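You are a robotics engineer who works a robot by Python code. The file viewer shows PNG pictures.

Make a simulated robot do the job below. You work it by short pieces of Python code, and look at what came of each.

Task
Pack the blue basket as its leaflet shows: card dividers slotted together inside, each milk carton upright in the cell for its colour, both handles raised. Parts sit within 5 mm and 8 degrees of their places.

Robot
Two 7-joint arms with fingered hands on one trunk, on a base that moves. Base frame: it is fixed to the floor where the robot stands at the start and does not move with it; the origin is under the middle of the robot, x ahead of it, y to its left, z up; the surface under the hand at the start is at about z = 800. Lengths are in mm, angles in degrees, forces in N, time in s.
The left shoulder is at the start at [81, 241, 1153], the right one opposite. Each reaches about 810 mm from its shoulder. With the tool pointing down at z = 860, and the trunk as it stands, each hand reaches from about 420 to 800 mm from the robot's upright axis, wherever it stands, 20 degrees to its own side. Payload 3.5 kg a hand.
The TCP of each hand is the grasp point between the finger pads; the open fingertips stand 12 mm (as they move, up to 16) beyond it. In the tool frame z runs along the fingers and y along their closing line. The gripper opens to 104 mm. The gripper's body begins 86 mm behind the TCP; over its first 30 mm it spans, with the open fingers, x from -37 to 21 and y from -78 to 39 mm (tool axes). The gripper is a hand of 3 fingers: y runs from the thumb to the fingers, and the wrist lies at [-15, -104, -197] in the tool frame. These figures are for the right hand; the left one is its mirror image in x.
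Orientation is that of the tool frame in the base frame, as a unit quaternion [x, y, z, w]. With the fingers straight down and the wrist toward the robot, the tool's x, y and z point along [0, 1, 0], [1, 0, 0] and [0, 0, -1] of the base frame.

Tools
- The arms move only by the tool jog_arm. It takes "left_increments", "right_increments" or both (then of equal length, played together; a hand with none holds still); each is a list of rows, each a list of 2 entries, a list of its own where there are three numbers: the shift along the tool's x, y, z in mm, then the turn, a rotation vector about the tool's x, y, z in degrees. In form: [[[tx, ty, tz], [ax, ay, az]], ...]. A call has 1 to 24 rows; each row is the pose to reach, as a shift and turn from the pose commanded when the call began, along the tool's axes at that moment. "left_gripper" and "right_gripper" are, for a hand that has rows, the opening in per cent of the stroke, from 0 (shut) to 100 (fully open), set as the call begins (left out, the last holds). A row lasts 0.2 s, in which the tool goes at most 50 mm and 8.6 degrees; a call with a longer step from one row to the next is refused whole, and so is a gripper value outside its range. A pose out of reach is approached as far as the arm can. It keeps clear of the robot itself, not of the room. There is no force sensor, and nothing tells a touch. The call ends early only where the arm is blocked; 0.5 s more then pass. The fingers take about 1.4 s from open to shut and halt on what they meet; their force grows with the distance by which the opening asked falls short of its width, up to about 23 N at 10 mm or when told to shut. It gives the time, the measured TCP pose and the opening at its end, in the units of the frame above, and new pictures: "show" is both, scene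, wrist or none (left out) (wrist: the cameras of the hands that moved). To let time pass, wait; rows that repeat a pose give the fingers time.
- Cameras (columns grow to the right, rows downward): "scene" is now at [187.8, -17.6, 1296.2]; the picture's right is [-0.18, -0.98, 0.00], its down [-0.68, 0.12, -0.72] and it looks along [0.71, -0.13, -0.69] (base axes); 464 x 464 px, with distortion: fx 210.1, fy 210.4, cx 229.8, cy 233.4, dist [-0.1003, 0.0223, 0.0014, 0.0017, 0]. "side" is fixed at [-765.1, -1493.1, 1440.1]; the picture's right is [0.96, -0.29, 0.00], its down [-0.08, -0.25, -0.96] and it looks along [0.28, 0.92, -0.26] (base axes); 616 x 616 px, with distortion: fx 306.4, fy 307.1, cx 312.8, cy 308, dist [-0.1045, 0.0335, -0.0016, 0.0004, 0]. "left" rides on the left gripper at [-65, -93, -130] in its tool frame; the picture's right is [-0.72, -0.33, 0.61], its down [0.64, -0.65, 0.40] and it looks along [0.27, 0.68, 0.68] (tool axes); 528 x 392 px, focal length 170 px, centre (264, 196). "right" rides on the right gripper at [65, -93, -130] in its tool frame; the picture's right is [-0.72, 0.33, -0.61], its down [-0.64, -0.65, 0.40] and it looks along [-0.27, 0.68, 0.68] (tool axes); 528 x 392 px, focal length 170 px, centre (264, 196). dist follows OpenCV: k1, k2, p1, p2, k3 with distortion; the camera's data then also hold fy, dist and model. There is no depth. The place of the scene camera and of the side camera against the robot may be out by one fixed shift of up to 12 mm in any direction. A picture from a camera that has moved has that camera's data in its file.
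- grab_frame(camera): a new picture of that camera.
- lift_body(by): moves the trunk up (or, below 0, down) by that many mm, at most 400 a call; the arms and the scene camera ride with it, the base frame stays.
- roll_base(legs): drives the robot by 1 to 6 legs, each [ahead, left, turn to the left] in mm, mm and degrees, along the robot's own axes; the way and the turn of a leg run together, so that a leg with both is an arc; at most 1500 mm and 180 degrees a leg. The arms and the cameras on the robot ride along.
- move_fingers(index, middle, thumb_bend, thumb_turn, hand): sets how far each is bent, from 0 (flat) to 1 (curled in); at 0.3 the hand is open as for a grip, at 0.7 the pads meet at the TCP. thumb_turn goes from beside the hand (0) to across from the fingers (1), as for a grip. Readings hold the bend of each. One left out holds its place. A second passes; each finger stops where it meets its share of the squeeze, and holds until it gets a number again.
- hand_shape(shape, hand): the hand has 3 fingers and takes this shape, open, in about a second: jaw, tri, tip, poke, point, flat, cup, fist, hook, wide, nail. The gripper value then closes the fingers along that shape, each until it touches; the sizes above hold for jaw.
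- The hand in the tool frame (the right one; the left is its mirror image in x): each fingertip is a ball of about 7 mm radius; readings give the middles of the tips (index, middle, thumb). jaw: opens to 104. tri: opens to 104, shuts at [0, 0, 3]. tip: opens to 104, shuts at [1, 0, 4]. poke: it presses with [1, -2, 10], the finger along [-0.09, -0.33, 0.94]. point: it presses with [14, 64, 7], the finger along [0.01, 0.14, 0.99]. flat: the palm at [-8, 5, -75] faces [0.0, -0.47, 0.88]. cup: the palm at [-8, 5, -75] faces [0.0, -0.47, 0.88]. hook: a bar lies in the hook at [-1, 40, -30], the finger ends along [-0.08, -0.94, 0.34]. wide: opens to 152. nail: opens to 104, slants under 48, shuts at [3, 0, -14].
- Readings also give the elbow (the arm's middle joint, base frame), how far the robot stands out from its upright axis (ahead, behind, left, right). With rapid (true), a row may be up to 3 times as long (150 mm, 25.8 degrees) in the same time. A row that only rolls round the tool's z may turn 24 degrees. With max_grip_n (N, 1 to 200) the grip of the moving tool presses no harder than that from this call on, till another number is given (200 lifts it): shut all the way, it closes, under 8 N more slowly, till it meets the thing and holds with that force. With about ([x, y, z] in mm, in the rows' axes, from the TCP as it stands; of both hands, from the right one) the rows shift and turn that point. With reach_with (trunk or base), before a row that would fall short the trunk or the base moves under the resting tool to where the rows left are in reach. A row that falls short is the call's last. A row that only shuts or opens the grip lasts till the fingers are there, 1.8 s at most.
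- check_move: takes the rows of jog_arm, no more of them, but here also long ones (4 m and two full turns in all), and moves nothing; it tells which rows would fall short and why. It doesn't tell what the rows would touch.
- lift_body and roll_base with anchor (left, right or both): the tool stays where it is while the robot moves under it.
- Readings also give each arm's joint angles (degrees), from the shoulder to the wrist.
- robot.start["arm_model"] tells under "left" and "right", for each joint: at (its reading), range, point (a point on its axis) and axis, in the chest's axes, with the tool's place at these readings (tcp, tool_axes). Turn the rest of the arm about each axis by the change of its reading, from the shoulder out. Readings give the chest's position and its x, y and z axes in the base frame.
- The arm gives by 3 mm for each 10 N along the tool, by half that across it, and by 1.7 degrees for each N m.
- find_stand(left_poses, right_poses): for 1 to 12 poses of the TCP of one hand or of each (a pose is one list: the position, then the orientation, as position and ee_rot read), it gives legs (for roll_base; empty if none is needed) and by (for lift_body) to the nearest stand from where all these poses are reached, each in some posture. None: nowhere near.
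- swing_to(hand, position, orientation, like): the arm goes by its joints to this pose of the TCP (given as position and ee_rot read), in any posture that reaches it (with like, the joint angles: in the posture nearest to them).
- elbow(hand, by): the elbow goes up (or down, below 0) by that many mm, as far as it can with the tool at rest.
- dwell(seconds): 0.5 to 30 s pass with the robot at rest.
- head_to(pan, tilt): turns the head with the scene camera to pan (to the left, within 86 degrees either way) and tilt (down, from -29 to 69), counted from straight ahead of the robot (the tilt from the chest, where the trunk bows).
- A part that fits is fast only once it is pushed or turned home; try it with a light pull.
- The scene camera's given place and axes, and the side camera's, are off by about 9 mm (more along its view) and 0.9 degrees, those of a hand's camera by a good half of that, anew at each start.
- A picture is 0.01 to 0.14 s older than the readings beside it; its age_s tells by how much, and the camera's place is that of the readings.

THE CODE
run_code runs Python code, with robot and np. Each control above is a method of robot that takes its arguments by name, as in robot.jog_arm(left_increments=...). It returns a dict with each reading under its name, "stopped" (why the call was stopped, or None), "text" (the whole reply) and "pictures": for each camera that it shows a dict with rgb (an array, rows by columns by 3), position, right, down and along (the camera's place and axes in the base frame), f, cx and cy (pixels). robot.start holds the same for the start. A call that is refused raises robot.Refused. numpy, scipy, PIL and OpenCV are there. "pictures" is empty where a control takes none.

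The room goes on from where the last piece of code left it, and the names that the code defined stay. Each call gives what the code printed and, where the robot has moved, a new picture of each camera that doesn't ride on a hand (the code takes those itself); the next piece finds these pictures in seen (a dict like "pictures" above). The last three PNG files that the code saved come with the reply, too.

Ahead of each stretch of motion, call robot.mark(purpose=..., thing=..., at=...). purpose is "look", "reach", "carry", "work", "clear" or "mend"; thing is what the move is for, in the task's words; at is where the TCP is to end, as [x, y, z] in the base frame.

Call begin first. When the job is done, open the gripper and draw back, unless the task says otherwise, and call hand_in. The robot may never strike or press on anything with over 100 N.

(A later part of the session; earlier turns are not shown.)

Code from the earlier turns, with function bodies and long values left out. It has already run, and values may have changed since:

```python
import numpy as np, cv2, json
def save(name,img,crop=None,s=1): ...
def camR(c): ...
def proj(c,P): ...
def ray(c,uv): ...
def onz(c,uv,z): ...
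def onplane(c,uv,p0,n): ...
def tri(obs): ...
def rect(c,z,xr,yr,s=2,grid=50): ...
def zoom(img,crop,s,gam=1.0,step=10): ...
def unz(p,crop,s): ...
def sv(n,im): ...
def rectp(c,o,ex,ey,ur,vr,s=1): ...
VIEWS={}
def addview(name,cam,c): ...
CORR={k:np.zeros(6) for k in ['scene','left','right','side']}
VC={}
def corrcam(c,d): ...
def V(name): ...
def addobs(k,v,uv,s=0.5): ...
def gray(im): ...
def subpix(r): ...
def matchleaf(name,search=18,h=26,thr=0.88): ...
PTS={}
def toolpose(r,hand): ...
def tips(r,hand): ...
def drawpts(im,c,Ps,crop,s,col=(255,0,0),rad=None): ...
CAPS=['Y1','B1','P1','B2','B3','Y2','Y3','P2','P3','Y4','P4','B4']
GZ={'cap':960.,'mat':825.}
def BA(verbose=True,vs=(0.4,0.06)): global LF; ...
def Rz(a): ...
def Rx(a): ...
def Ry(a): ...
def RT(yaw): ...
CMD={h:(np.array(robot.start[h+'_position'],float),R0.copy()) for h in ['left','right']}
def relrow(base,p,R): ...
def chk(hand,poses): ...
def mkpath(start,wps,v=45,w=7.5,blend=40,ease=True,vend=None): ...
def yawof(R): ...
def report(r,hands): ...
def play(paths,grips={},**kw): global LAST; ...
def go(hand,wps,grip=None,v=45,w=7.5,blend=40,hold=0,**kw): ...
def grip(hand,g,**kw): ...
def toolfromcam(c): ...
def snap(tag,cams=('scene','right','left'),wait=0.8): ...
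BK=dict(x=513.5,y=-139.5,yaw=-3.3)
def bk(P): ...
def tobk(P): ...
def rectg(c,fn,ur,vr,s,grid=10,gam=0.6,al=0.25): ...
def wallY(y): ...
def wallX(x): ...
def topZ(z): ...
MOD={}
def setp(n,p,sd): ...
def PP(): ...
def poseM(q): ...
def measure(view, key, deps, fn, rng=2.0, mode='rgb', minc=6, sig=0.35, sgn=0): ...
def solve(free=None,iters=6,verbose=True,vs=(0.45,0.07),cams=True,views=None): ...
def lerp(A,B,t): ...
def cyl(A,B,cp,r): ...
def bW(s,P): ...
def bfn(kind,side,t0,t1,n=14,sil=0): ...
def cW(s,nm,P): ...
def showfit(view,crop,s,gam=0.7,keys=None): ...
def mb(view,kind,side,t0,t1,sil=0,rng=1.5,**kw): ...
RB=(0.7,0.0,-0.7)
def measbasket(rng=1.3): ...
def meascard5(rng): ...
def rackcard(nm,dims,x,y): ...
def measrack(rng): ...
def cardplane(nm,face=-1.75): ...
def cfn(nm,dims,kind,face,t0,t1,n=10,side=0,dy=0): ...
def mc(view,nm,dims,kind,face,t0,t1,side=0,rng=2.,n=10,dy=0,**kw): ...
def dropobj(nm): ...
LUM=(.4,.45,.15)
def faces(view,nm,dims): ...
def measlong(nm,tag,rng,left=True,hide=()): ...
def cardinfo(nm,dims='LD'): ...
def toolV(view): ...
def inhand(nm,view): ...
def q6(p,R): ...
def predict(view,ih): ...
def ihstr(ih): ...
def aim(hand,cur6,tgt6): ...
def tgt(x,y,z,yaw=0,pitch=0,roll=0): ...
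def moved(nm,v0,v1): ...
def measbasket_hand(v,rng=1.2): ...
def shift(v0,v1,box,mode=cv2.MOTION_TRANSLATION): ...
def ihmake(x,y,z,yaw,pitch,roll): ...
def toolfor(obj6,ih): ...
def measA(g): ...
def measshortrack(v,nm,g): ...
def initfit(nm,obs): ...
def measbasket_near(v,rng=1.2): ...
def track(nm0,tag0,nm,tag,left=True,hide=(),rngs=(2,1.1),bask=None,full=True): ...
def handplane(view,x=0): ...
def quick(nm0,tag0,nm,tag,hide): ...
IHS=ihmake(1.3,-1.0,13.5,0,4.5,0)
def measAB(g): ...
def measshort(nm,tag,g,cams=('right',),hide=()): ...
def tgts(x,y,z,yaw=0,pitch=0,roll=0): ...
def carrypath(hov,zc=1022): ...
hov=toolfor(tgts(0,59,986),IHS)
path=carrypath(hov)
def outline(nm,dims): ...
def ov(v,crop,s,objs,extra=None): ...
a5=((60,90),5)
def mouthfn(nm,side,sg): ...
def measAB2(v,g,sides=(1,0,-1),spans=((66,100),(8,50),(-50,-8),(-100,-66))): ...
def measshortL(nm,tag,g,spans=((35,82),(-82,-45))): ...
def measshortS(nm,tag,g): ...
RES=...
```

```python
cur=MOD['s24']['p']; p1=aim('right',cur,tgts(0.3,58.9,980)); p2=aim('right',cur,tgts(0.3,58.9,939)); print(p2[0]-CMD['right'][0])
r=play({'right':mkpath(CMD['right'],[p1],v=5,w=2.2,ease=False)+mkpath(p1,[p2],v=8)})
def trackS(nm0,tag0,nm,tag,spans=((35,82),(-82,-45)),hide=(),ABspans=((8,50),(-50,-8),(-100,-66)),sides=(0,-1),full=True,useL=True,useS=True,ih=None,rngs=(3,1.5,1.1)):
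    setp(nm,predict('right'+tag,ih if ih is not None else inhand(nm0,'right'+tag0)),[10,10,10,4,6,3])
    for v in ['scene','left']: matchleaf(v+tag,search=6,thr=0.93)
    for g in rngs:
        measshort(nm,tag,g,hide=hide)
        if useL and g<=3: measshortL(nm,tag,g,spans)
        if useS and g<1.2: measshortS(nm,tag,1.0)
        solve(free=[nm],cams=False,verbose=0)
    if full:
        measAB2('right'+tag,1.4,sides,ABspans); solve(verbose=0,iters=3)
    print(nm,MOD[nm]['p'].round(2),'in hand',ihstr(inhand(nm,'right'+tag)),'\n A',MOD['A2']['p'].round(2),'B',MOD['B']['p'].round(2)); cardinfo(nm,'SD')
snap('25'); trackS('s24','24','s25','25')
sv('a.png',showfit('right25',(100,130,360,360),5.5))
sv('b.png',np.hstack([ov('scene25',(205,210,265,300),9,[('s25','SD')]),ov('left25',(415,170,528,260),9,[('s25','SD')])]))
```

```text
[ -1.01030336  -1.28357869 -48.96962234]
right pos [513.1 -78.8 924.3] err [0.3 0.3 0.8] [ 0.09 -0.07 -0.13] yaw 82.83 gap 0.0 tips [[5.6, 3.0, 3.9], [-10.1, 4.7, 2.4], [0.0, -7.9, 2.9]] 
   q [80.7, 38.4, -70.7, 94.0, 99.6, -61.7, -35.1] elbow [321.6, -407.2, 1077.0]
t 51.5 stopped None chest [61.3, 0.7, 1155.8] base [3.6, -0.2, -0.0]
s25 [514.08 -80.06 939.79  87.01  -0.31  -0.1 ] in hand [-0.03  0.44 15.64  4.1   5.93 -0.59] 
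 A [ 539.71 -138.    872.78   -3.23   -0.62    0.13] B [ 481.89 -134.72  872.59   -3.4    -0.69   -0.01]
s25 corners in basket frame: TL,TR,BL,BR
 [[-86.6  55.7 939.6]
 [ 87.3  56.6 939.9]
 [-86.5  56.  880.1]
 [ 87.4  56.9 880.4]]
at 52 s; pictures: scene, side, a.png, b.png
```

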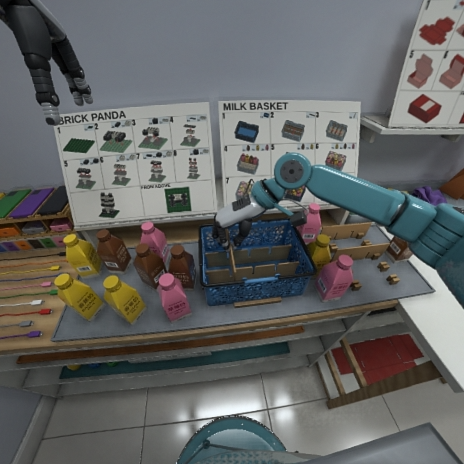

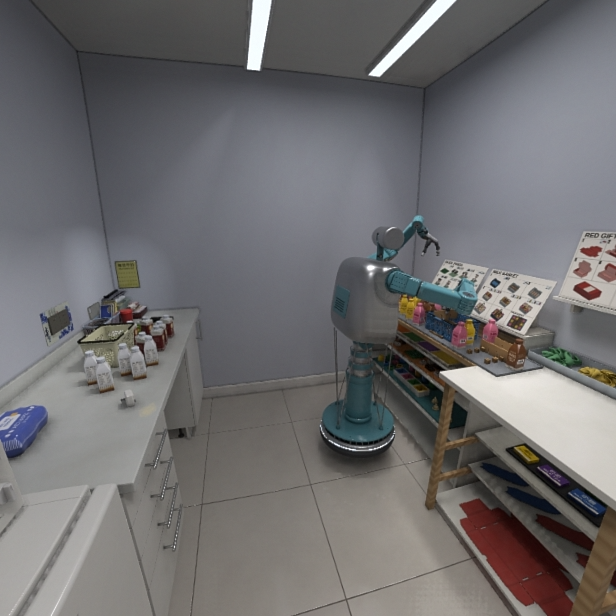

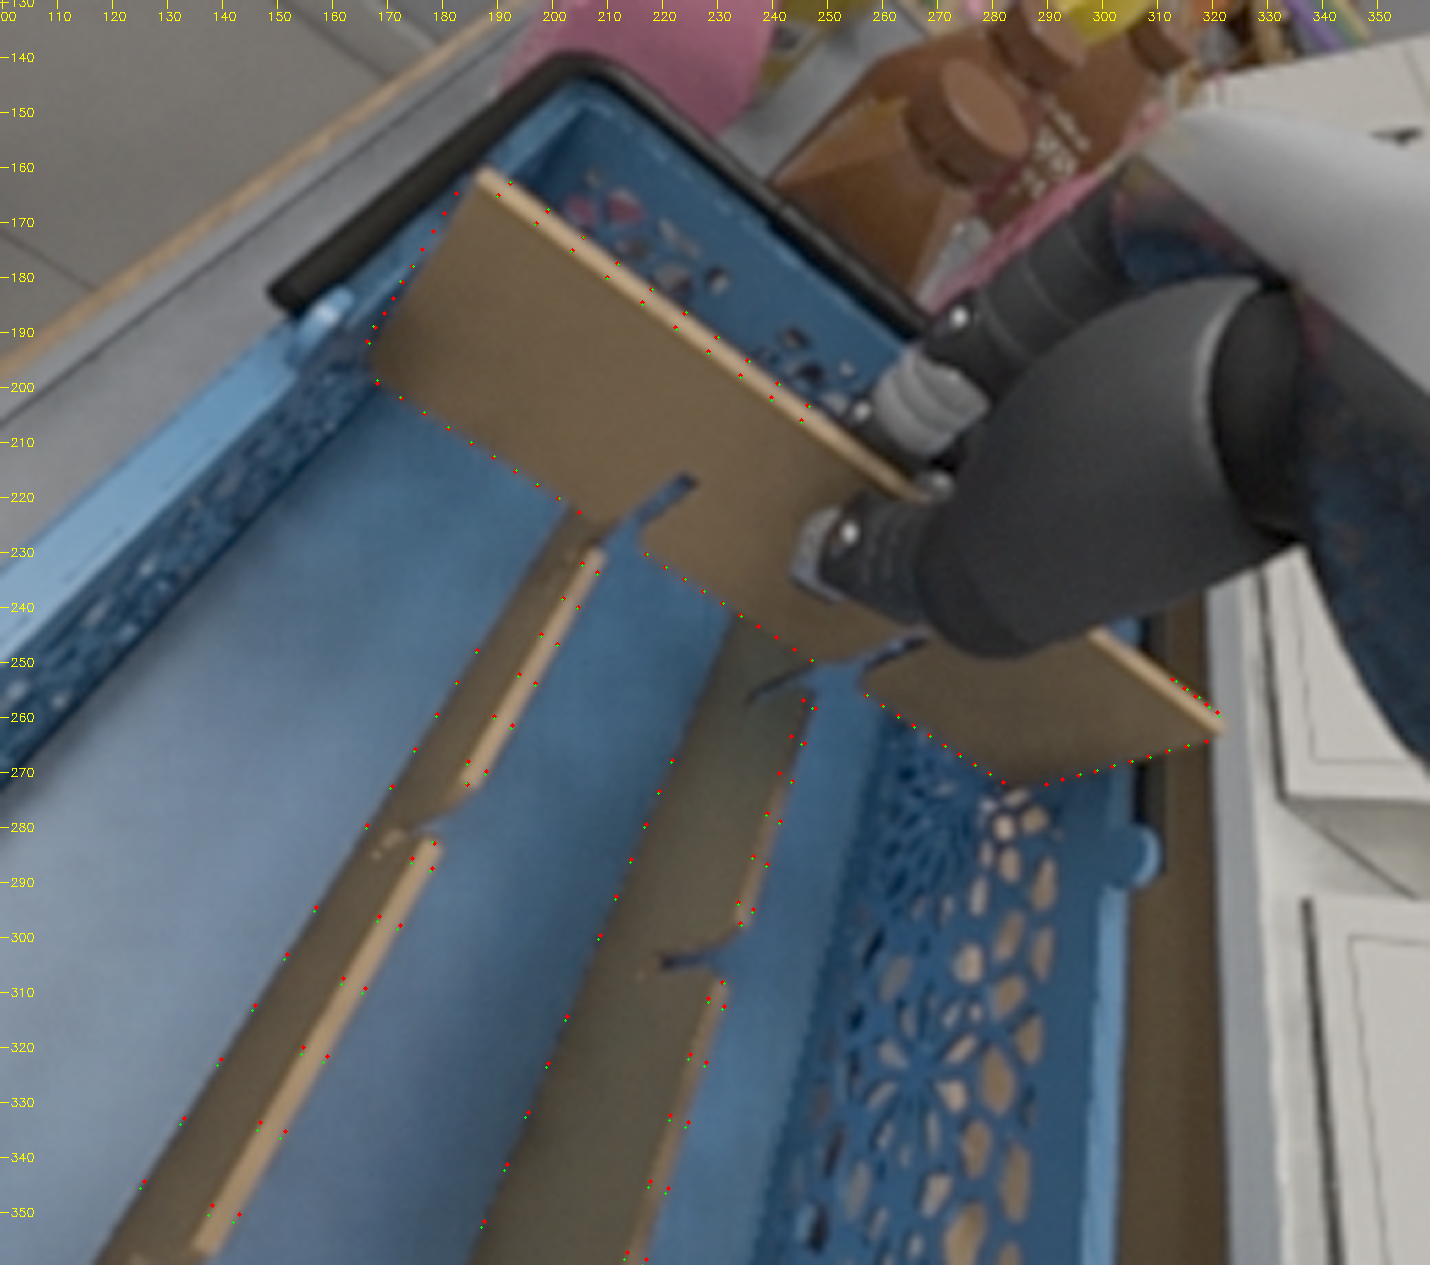

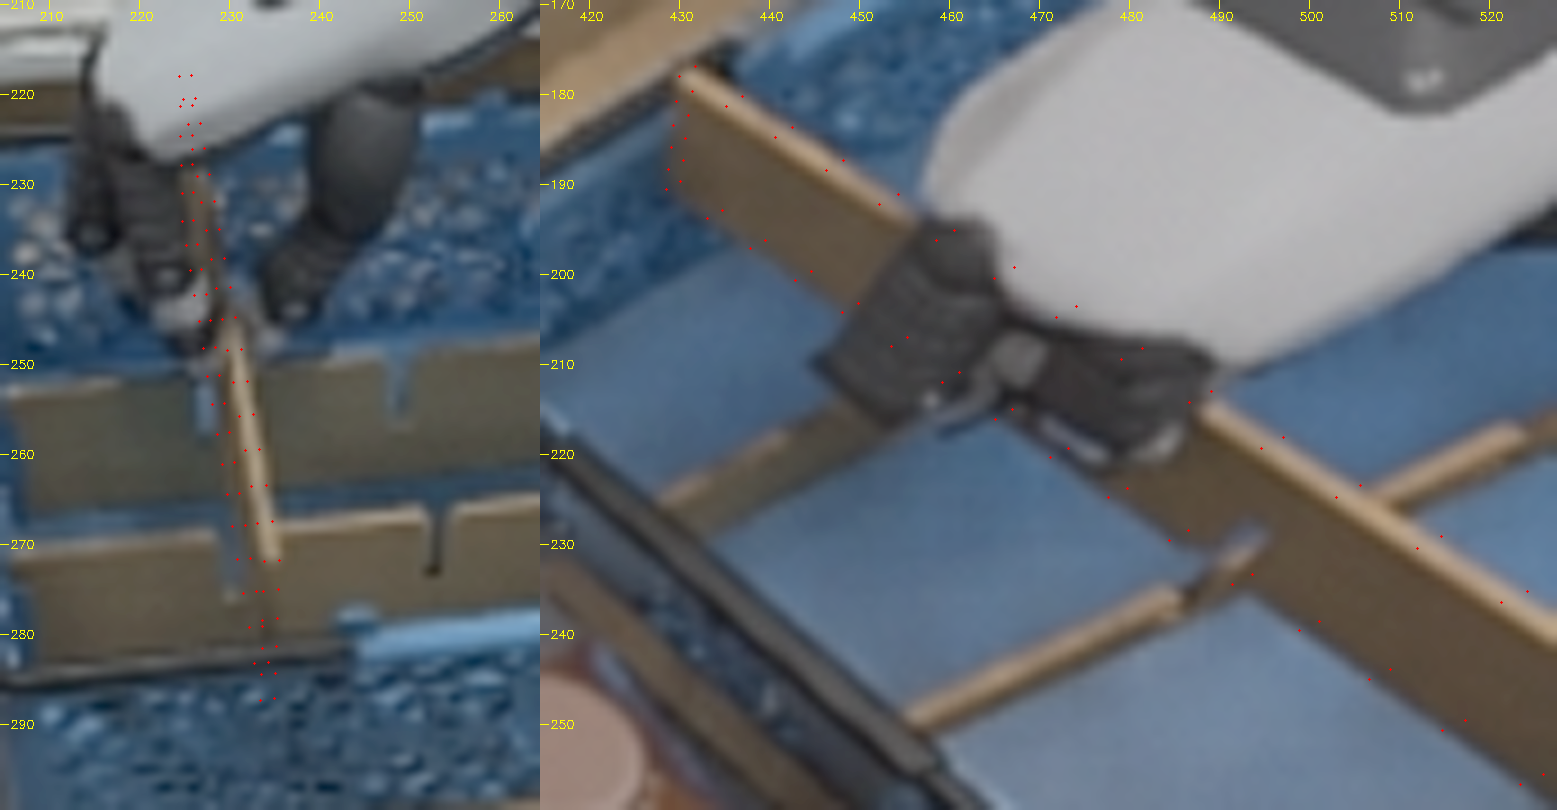

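```python
cur=MOD['s25']['p']; p1=aim('right',cur,tgts(0.4,58.9,937)); p2=aim('right',cur,tgts(0.4,58.9,908)); print(p2[0]-CMD['right'][0])
r=play({'right':[p1]+mkpath(p1,[p2],v=7)})
snap('26'); trackS('s25','25','s26','26',hide=[('right','endL')],spans=((40,82),(-82,-50)))
sv('a.png',showfit('right26',(100,130,360,360),5.5))
sv('b.png',np.hstack([ov('scene26',(205,210,265,300),9,[('s26','SD')]),ov('left26',(415,170,528,260),9,[('s26','SD')])]))
```

```text
[  0.14395648   2.65912624 -31.78800124]
right pos [512.1 -76.4 890.6] err [-0.9  0.1 -1.1] [-0.17 -0.03  0.06] yaw 82.72 gap 0.0 tips [[5.6, 3.0, 3.9], [-10.6, 5.3, 4.7], [0.0, -7.9, 2.9]] 
   q [78.4, 37.5, -73.4, 92.4, 98.3, -58.4, -37.0] elbow [318.9, -401.8, 1066.4]
t 53.2 stopped None chest [61.0, 0.7, 1156.6] base [3.6, -0.2, -0.0]
s26 [513.52 -75.61 907.25  86.79   0.58   1.33] in hand [-0.29  0.92 15.94  3.81  6.15  0.59] 
 A [ 539.74 -137.86  872.91   -3.23   -0.69    0.09] B [ 481.95 -134.65  872.64   -3.39   -0.72   -0.  ]
s26 corners in basket frame: TL,TR,BL,BR
 [[-87.3  60.3 909.3]
 [ 86.5  60.5 905.2]
 [-88.7  59.7 849.9]
 [ 85.2  59.9 845.9]]
at 53 s; pictures: scene, side, a.png, b.png
```

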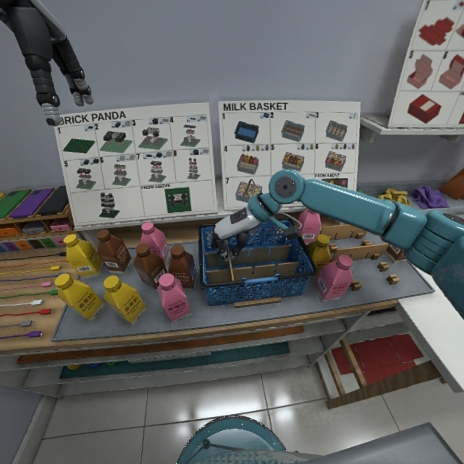

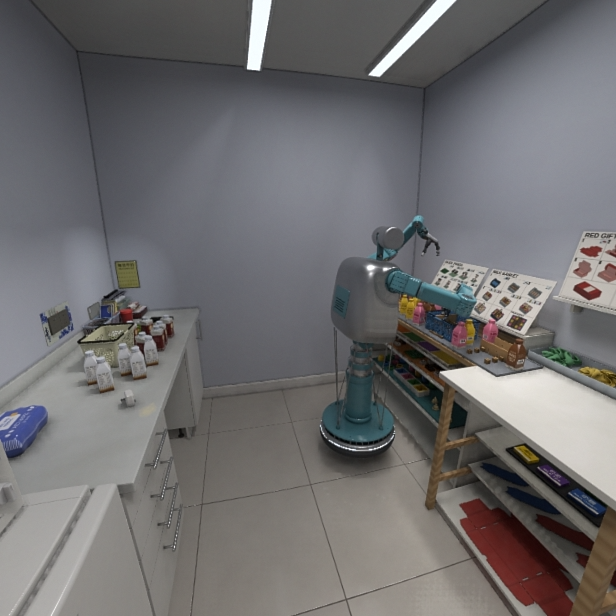

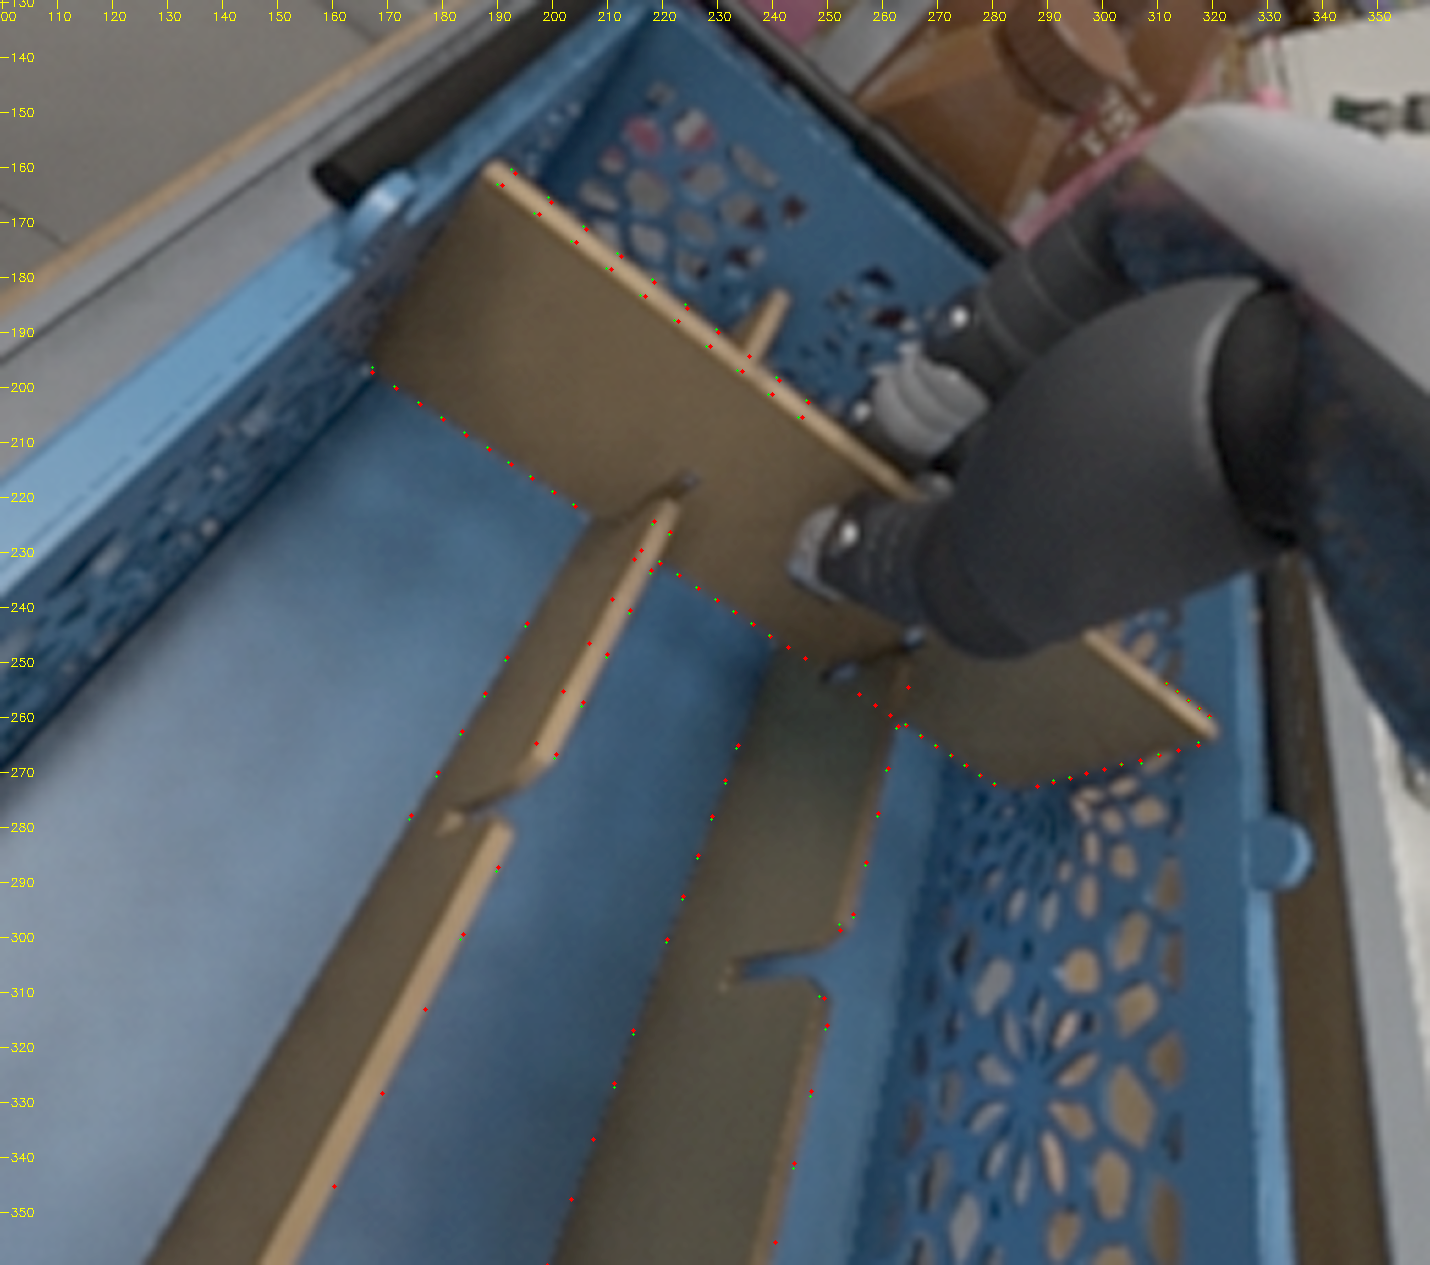

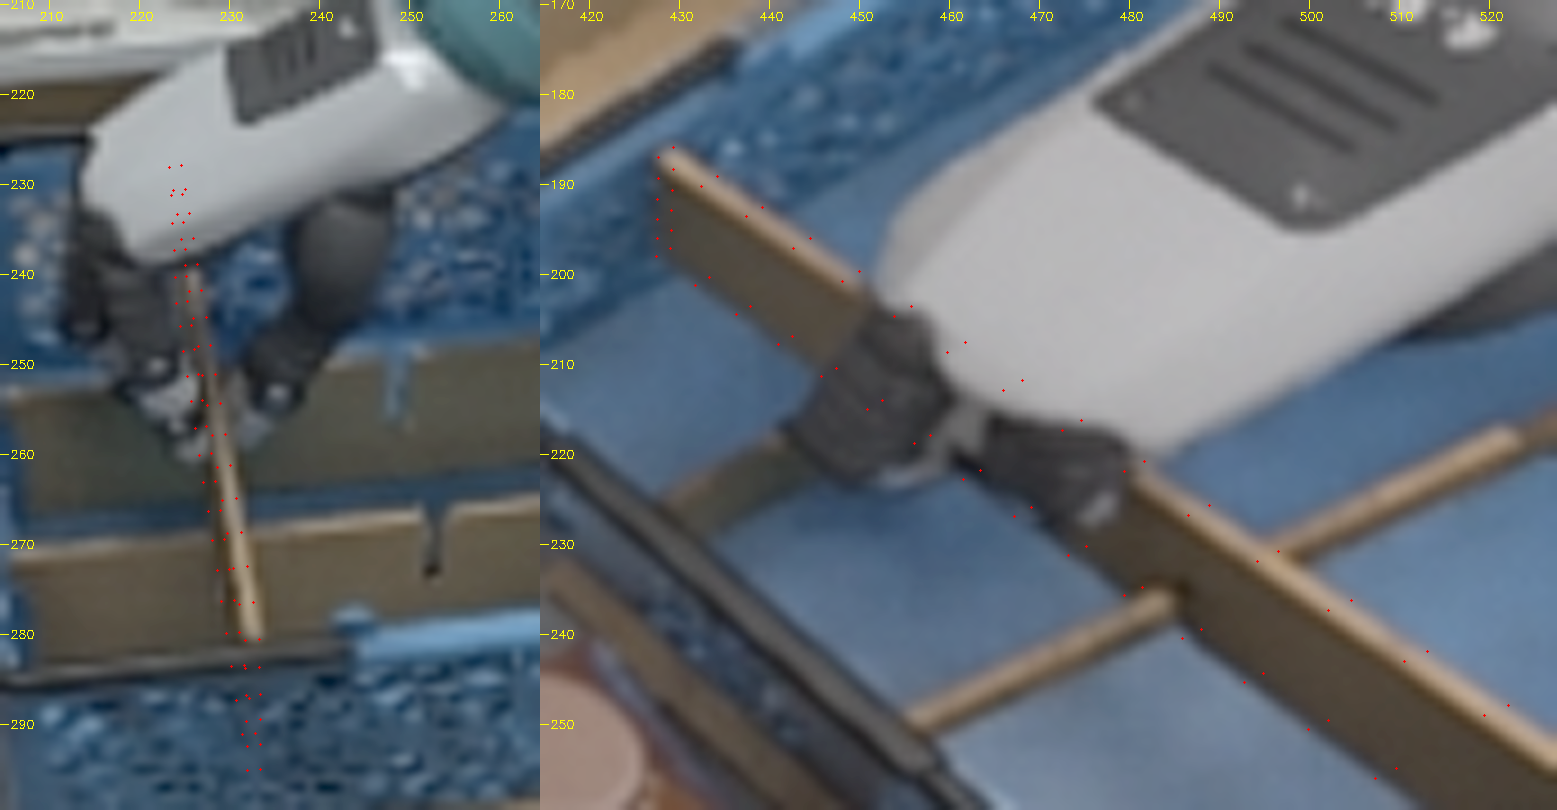

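```python
cur=MOD['s26']['p']; p1=aim('right',cur,tgts(0.7,59.2,905,roll=0.3,pitch=0.2)); p2=aim('right',cur,tgts(0.7,59.2,871.5,roll=0.3,pitch=0.2)); print(p2[0]-CMD['right'][0])
r=play({'right':[p1]+mkpath(p1,[p2],v=6)})
snap('27'); trackS('s26','26','s27','27',hide=[('right','endL'),('right','botM')],spans=((45,82),(-82,-55)),full=False)
sv('a.png',showfit('right27',(100,130,360,360),5.5))
sv('b.png',np.hstack([ov('scene27',(205,210,265,300),9,[('s27','SD')]),ov('left27',(415,170,528,260),9,[('s27','SD')])]))
```

```text
[  1.30833107  -1.13696323 -35.75734676]
right pos [514.1 -77.  857.3] err [-0.2  0.6  1.4] [ 0.25 -0.07  0.18] yaw 82.87 gap 0.0 tips [[5.6, 3.0, 3.9], [-10.6, 5.3, 4.7], [0.9, -8.2, 3.1]] 
   q [74.2, 37.4, -73.6, 90.8, 96.8, -55.0, -40.9] elbow [316.4, -404.6, 1049.4]
t 55.3 stopped None chest [60.8, 0.8, 1156.6] base [3.6, -0.2, -0.0]
s27 [515.07 -77.86 874.1   86.16  -1.03  -0.07] in hand [-0.07 -0.92 15.55  3.22  5.42  0.09] 
 A [ 539.74 -137.86  872.91   -3.23   -0.69    0.09] B [ 481.95 -134.65  872.64   -3.39   -0.72   -0.  ]
s27 corners in basket frame: TL,TR,BL,BR
 [[-85.7  59.  874. ]
 [ 88.2  57.4 874.2]
 [-85.6  60.1 814.6]
 [ 88.3  58.4 814.8]]
at 55 s; pictures: scene, side, a.png, b.png
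```

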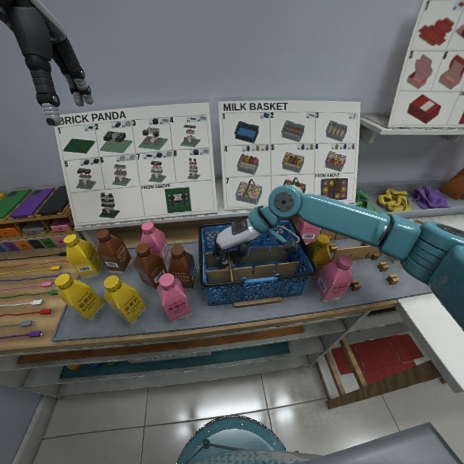

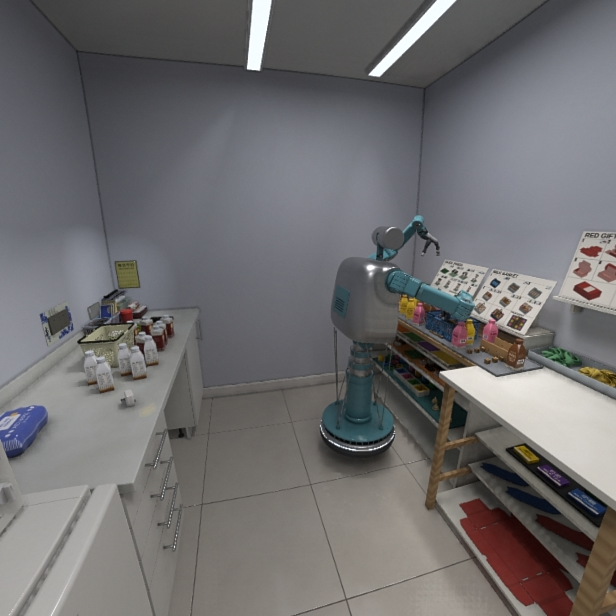

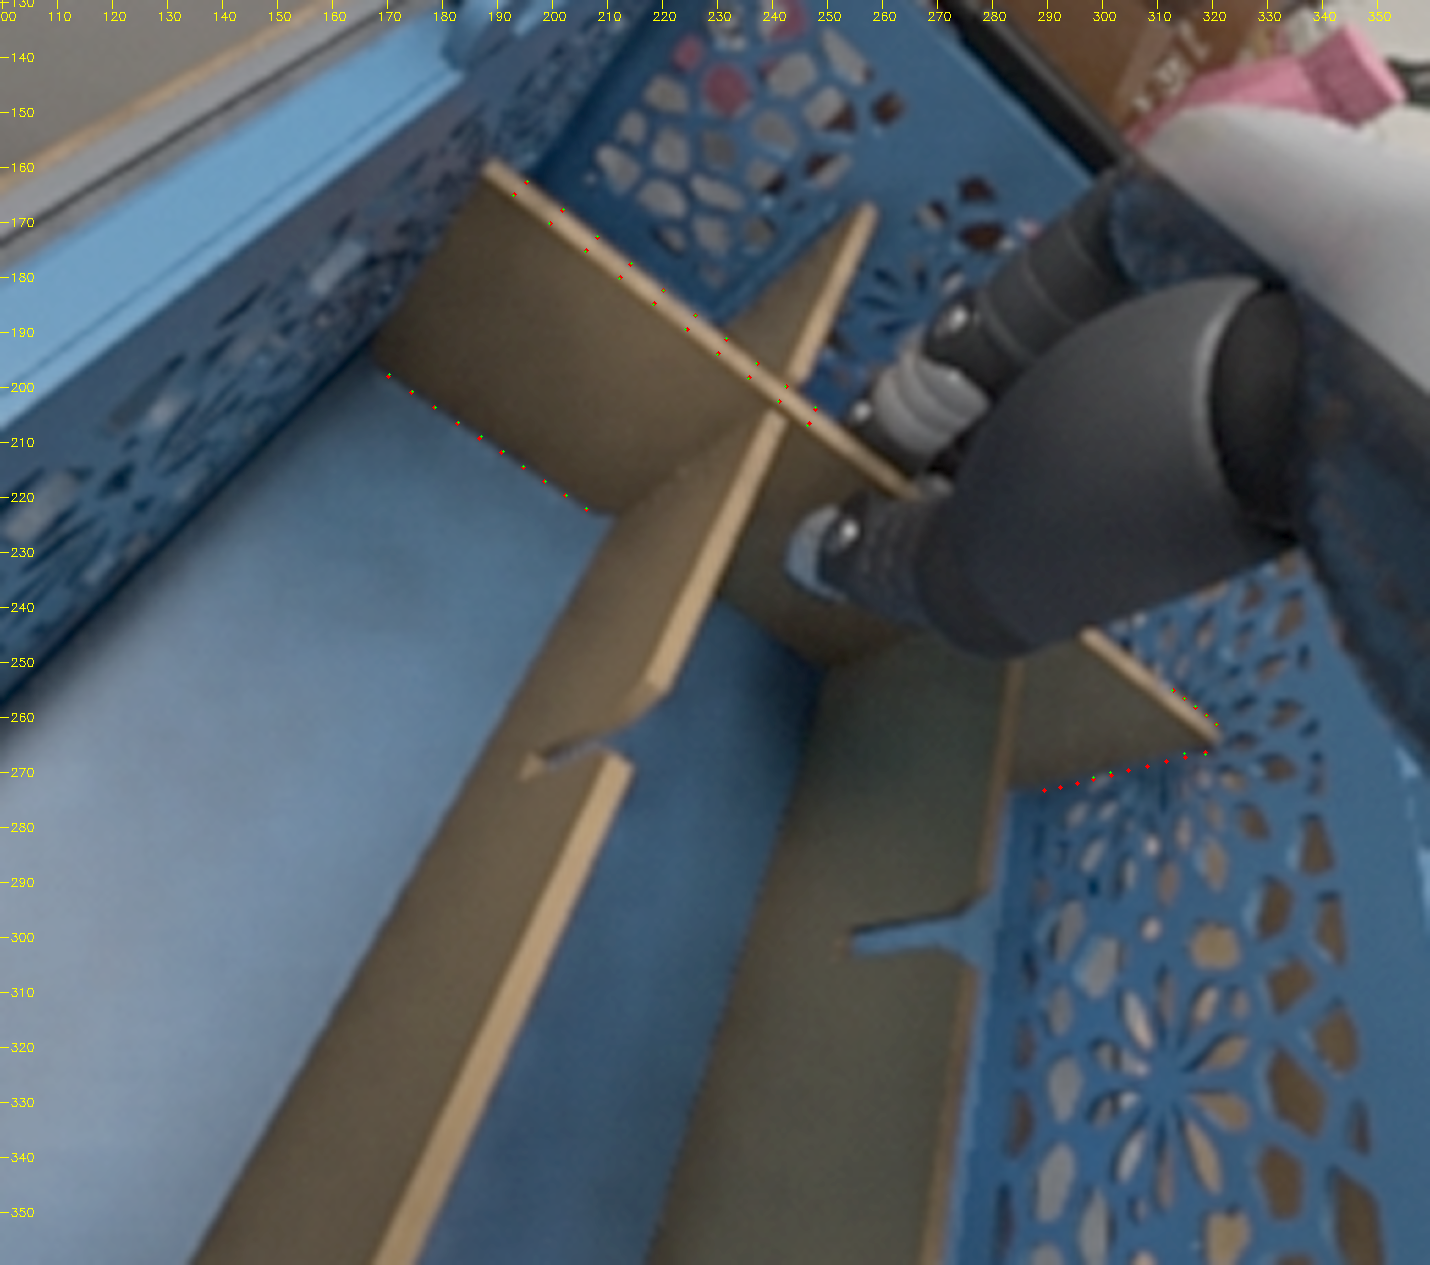

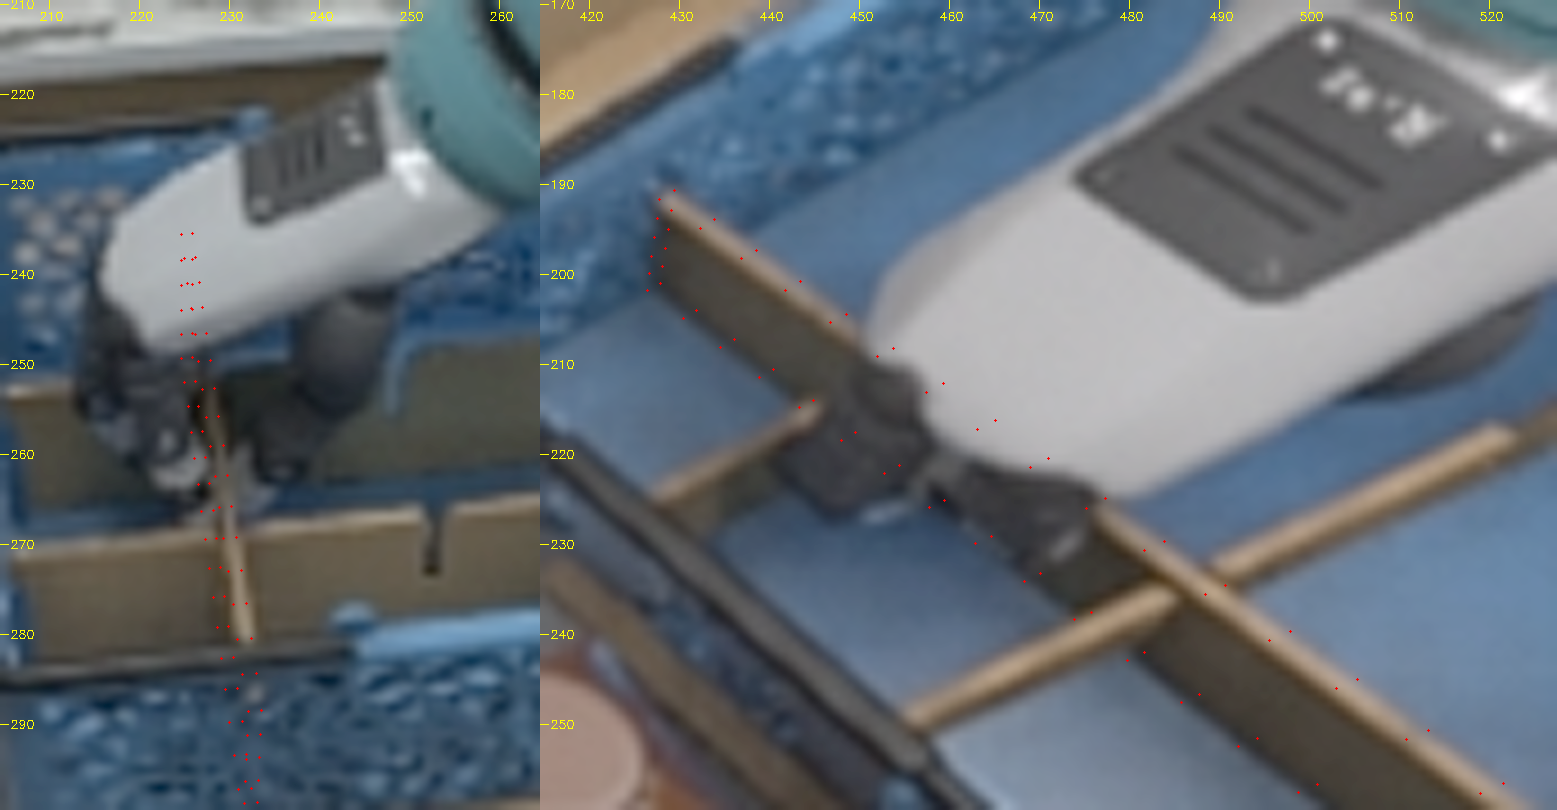

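```python
dropobj('s27')
for k in ['D1b','D3','D2']: print(k,MOD[k]['p'].round(2))
print(PTS['D5l'],PTS['D5r'])
IHS=ihmake(0.6,-1.0,14.0,0,5.0,0)
def fetch_short(obj,name,prev):
    g=toolfor(np.r_[obj[:2],867.6,-3.25,0,0],IHS)
    p,R=CMD['right']
    robot.mark(purpose='clear',thing=prev,at=(p+[0,0,130]).round().tolist())
    path=[(p+[0,0,-1.5],R)]*2
    play({'right':path+mkpath(path[-1],[(p+[0,0,70],R)],v=32)},{'right':18})
    robot.mark(purpose='reach',thing=name,at=g[0].round().tolist())
    pa=mkpath(CMD['right'],[(p+[0,-8,138],R),(g[0]+[0,12,138],g[1]),(g[0]+[0,0,34],g[1])],v=46,w=8,blend=45)
    play({'right':pa+mkpath(pa[-1],[g],v=12)})
    return g
g=fetch_short(MOD['D3']['p'],'second cross card divider','first cross card divider')
snap('28',wait=0.3)
sv('a.png',zoom(VIEWS['right28']['rgb'],(130,110,380,330),4,.7)); sv('c.png',np.hstack([zoom(VIEWS['scene28']['rgb'],(190,200,325,300),6,.7),zoom(VIEWS['left28']['rgb'],(390,160,528,290),6,.7)[:600]]))
```

```text
D1b [ 402.2  -461.45  867.44   -3.17   -0.43    0.  ]
D3 [ 492.01 -466.18  867.76   -3.24   -0.74   -0.  ]
D2 [ 446.94 -463.02  867.82   -3.26   -0.67    0.  ]
[ 587.81910987 -384.45364113  868.07607804] [ 579.95560087 -557.5468956   868.09346907]
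right pos [513.8 -76.9 927.4] err [-0.5  0.7  1.5] [0.14 0.17 0.2 ] yaw 82.87 gap 18.2 tips [[6.5, 15.7, 3.4], [-11.4, 16.6, 3.5], [0.1, -16.5, 3.0]] 
   q [81.6, 38.6, -72.0, 94.6, 99.8, -60.3, -34.8] elbow [323.5, -409.5, 1080.0]
t 56.9 stopped None chest [61.2, 0.7, 1156.3] base [3.6, -0.2, -0.0]
right pos [ 493.  -464.3  853.4] err [ 0.3  0.9 -0.2] [-0.1   0.22  0.08] yaw -3.16 gap 18.5 tips [[6.5, 15.7, 3.4], [-11.4, 16.6, 3.5], [0.1, -16.5, 3.0]] 
   q [65.2, 88.0, -75.9, 107.9, 54.0, -35.0, 42.3] elbow [112.7, -539.1, 1135.1]
t 61.8 stopped None chest [62.2, -0.2, 1156.1] base [3.6, -0.2, -0.0]
at 62 s; pictures: scene, side, a.png, c.png
```

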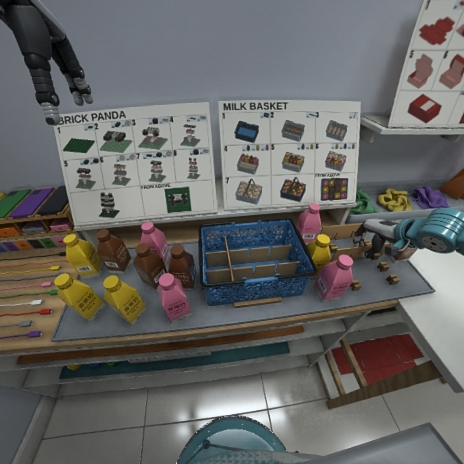

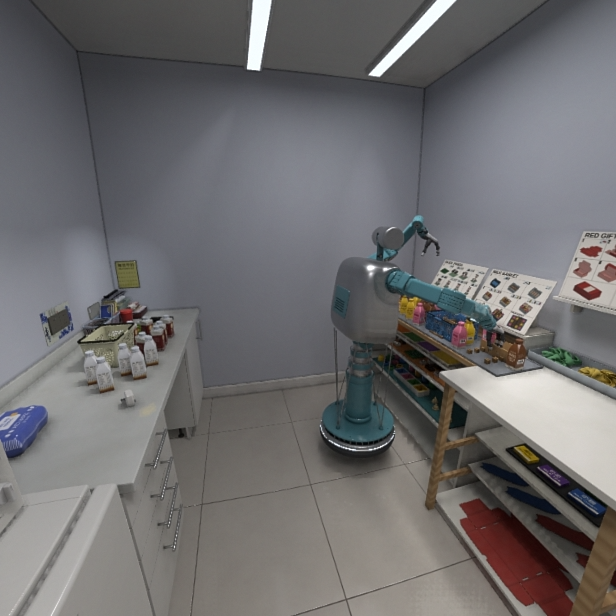

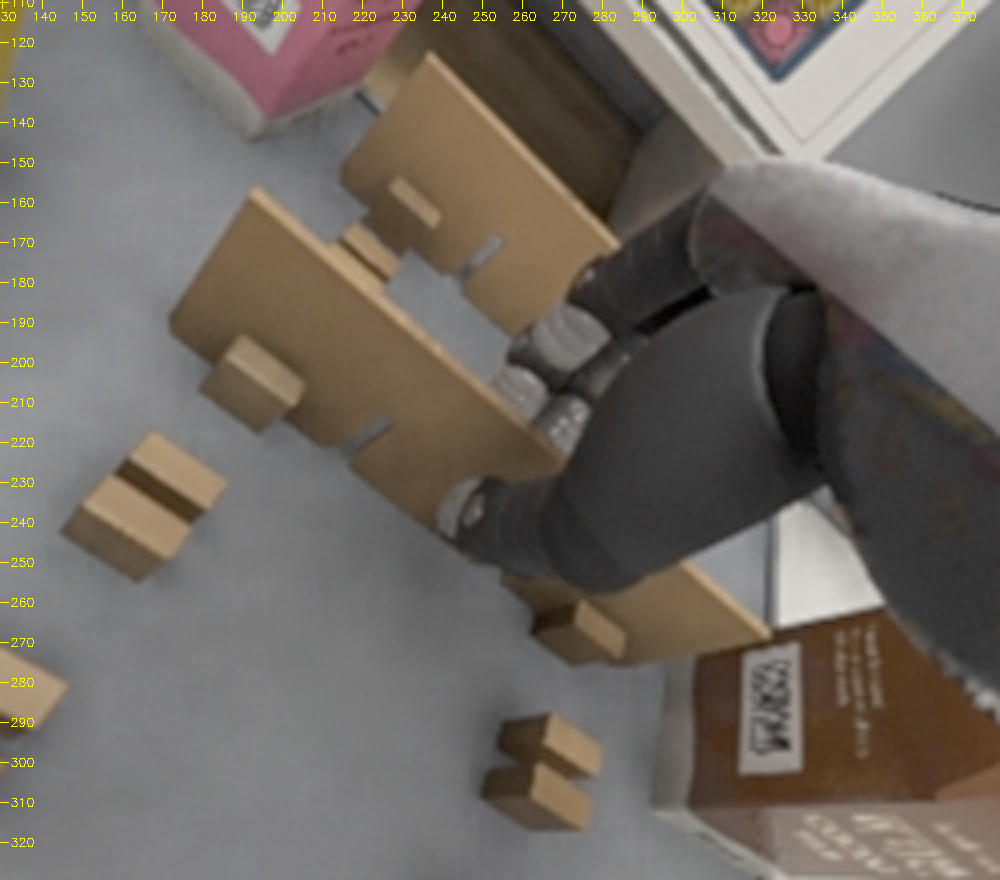

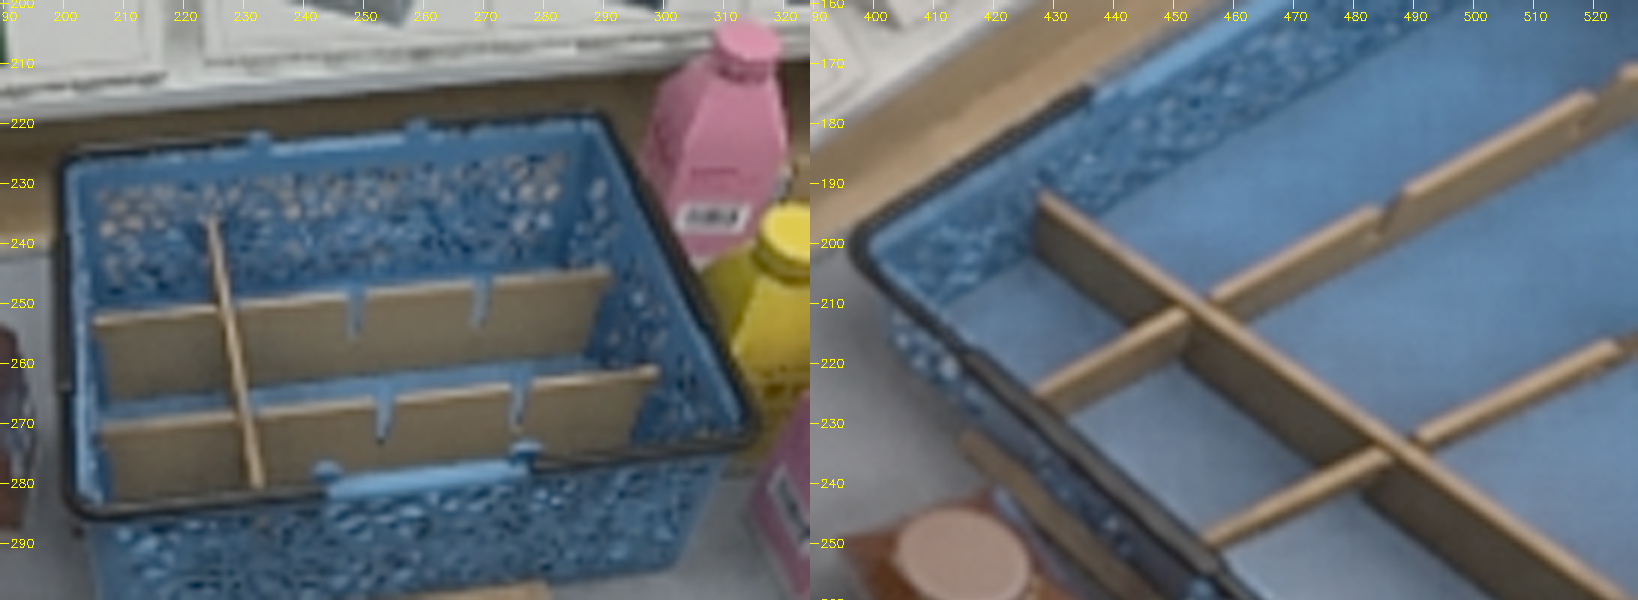

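```python
r=grip('right',0)
IHP=ihmake(0.3,-0.5,15.0,2.0,5.8,-0.3)
hov=toolfor(tgts(0.8,0,984),IHP)
robot.mark(purpose='carry',thing='second cross card divider',at=(hov[0]+[0,0,-111]).round().tolist())
r=play({'right':carrypath(hov)})
snap('29')
ABN=['A3','B3']
setp('A3',MOD['A2']['p'],[1.5,1.5,.3,.3,.7,.05]); setp('B3',MOD['B']['p'],[1.5,1.5,.3,.3,.7,.05])
def measAB2(v,g,sides=(1,0,-1),spans=((66,100),(8,50),(-50,-8),(-100,-66))):
    for nm in ABN:
        for t in spans:
            mc(v,nm,'LD','top',1,*t,rng=g,mode=RB,n=6); mc(v,nm,'LD','bot',-1,*t,rng=g,mode=RB,n=6)
            if g<1.5: mc(v,nm,'LD','top',-1,*t,rng=1.1,mode=LUM,n=6)
        if g<1.5:
            for sd_ in sides:
                for sg in (1,-1): measure(v,(nm,'mouth',sd_,sg),[nm,'LD','mw'],mouthfn(nm,sd_,sg),rng=2.5,mode=(1,0,0),minc=5,sig=0.5)
def measABfixed(tag,sides=(0,-1)):
    for nm in ABN:
        for t in [(66,105),(8,50)]: mc('left'+tag,nm,'LD','top',1,*t,rng=1.3,mode=RB,sig=.5)
        for s_ in sides:
            for dy in (1,-1): mc('scene'+tag,nm,'LD','slot',-1,10,22,side=s_,dy=dy,rng=1.2,n=4,mode=RB,sig=.8)
def trackS(nm0,tag0,nm,tag,spans=((35,82),(-82,-45)),hide=(),ABspans=((8,50),(-50,-8),(-100,-66)),sides=(0,-1),full=True,useL=True,useS=True,ih=None,rngs=(3,1.5,1.1)):
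    setp(nm,predict('right'+tag,ih if ih is not None else inhand(nm0,'right'+tag0)),[10,10,10,4,6,3])
    for v in ['scene','left']: matchleaf(v+tag,search=6,thr=0.93)
    for g in rngs:
        measshort(nm,tag,g,hide=hide)
        if useL and g<=3: measshortL(nm,tag,max(g,1.5),spans)
        if useS and g<1.2: measshortS(nm,tag,1.0)
        solve(free=[nm],cams=False,verbose=0)
    if full:
        measAB2('right'+tag,2.5,sides,ABspans); solve(free=ABN,cams=False,verbose=0)
        measAB2('right'+tag,1.4,sides,ABspans); solve(verbose=0,iters=3)
    print(nm,MOD[nm]['p'].round(2),'in hand',ihstr(inhand(nm,'right'+tag))); cardinfo(nm,'SD')
    print(' A,B centres in basket frame',[(tobk(MOD[k]['p'][:3]).round(1),round(MOD[k]['p'][3]-BK['yaw'],2)) for k in ABN])
for v in ['scene28','left28']: matchleaf(v,search=6,thr=0.93)
measABfixed('28')
trackS(None,None,'s29','29',ih=IHP,rngs=(6,3,3,1.5,1.1),ABspans=((8,50),(-50,-8),(-100,-66)))
sv('a.png',showfit('right29',(100,130,360,392),5.5))
sv('b.png',np.hstack([ov('scene29',(225,200,285,290),9,[('s29','SD')]),ov('left29',(415,130,528,220),9,[('s29','SD')])]))
```

```text
right pos [ 493.2 -464.3  853.4] err [ 0.5  0.9 -0.2] [-0.1   0.22  0.08] yaw -3.16 gap 0.1 tips [[4.6, 4.2, 4.3], [-9.8, 4.8, 3.7], [-0.3, -8.1, 1.8]] 
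   q [65.2, 88.0, -75.9, 107.8, 54.0, -35.0, 42.3] elbow [112.7, -539.1, 1135.1]
t 63.2 stopped None chest [62.3, -0.2, 1156.1] base [3.6, -0.2, -0.0]
right pos [ 508.6 -133.2  968.9] err [-2.1  1.5 -0.2] [ 0.04 -0.01  0.14] yaw 84.81 gap 0.1 tips [[6.3, 3.9, 3.6], [-12.6, 3.8, 3.8], [-0.3, -8.1, 1.8]] 
   q [83.3, 45.4, -66.4, 95.3, 106.5, -69.0, -40.3] elbow [304.3, -436.8, 1098.2]
t 67.3 stopped None chest [61.9, -0.9, 1158.2] base [3.6, -0.2, -0.0]
s29 [ 511.23 -133.71  984.98   84.26    1.53   -0.44] in hand [ 1.26 -1.19 15.41 -0.54  7.43 -1.01]
s29 corners in basket frame: TL,TR,BL,BR
 [[-86.1   6.1 984.3]
 [ 87.4  -1.4 985.7]
 [-85.7   4.5 924.9]
 [ 87.8  -3.  926.2]]
 A,B centres in basket frame [(array([ 30.2,  -0.5, 872.9]), np.float64(-0.27)), (array([-28.6,  -1.2, 872.6]), np.float64(-0.23))]
at 67 s; pictures: scene, side, a.png, b.png
```

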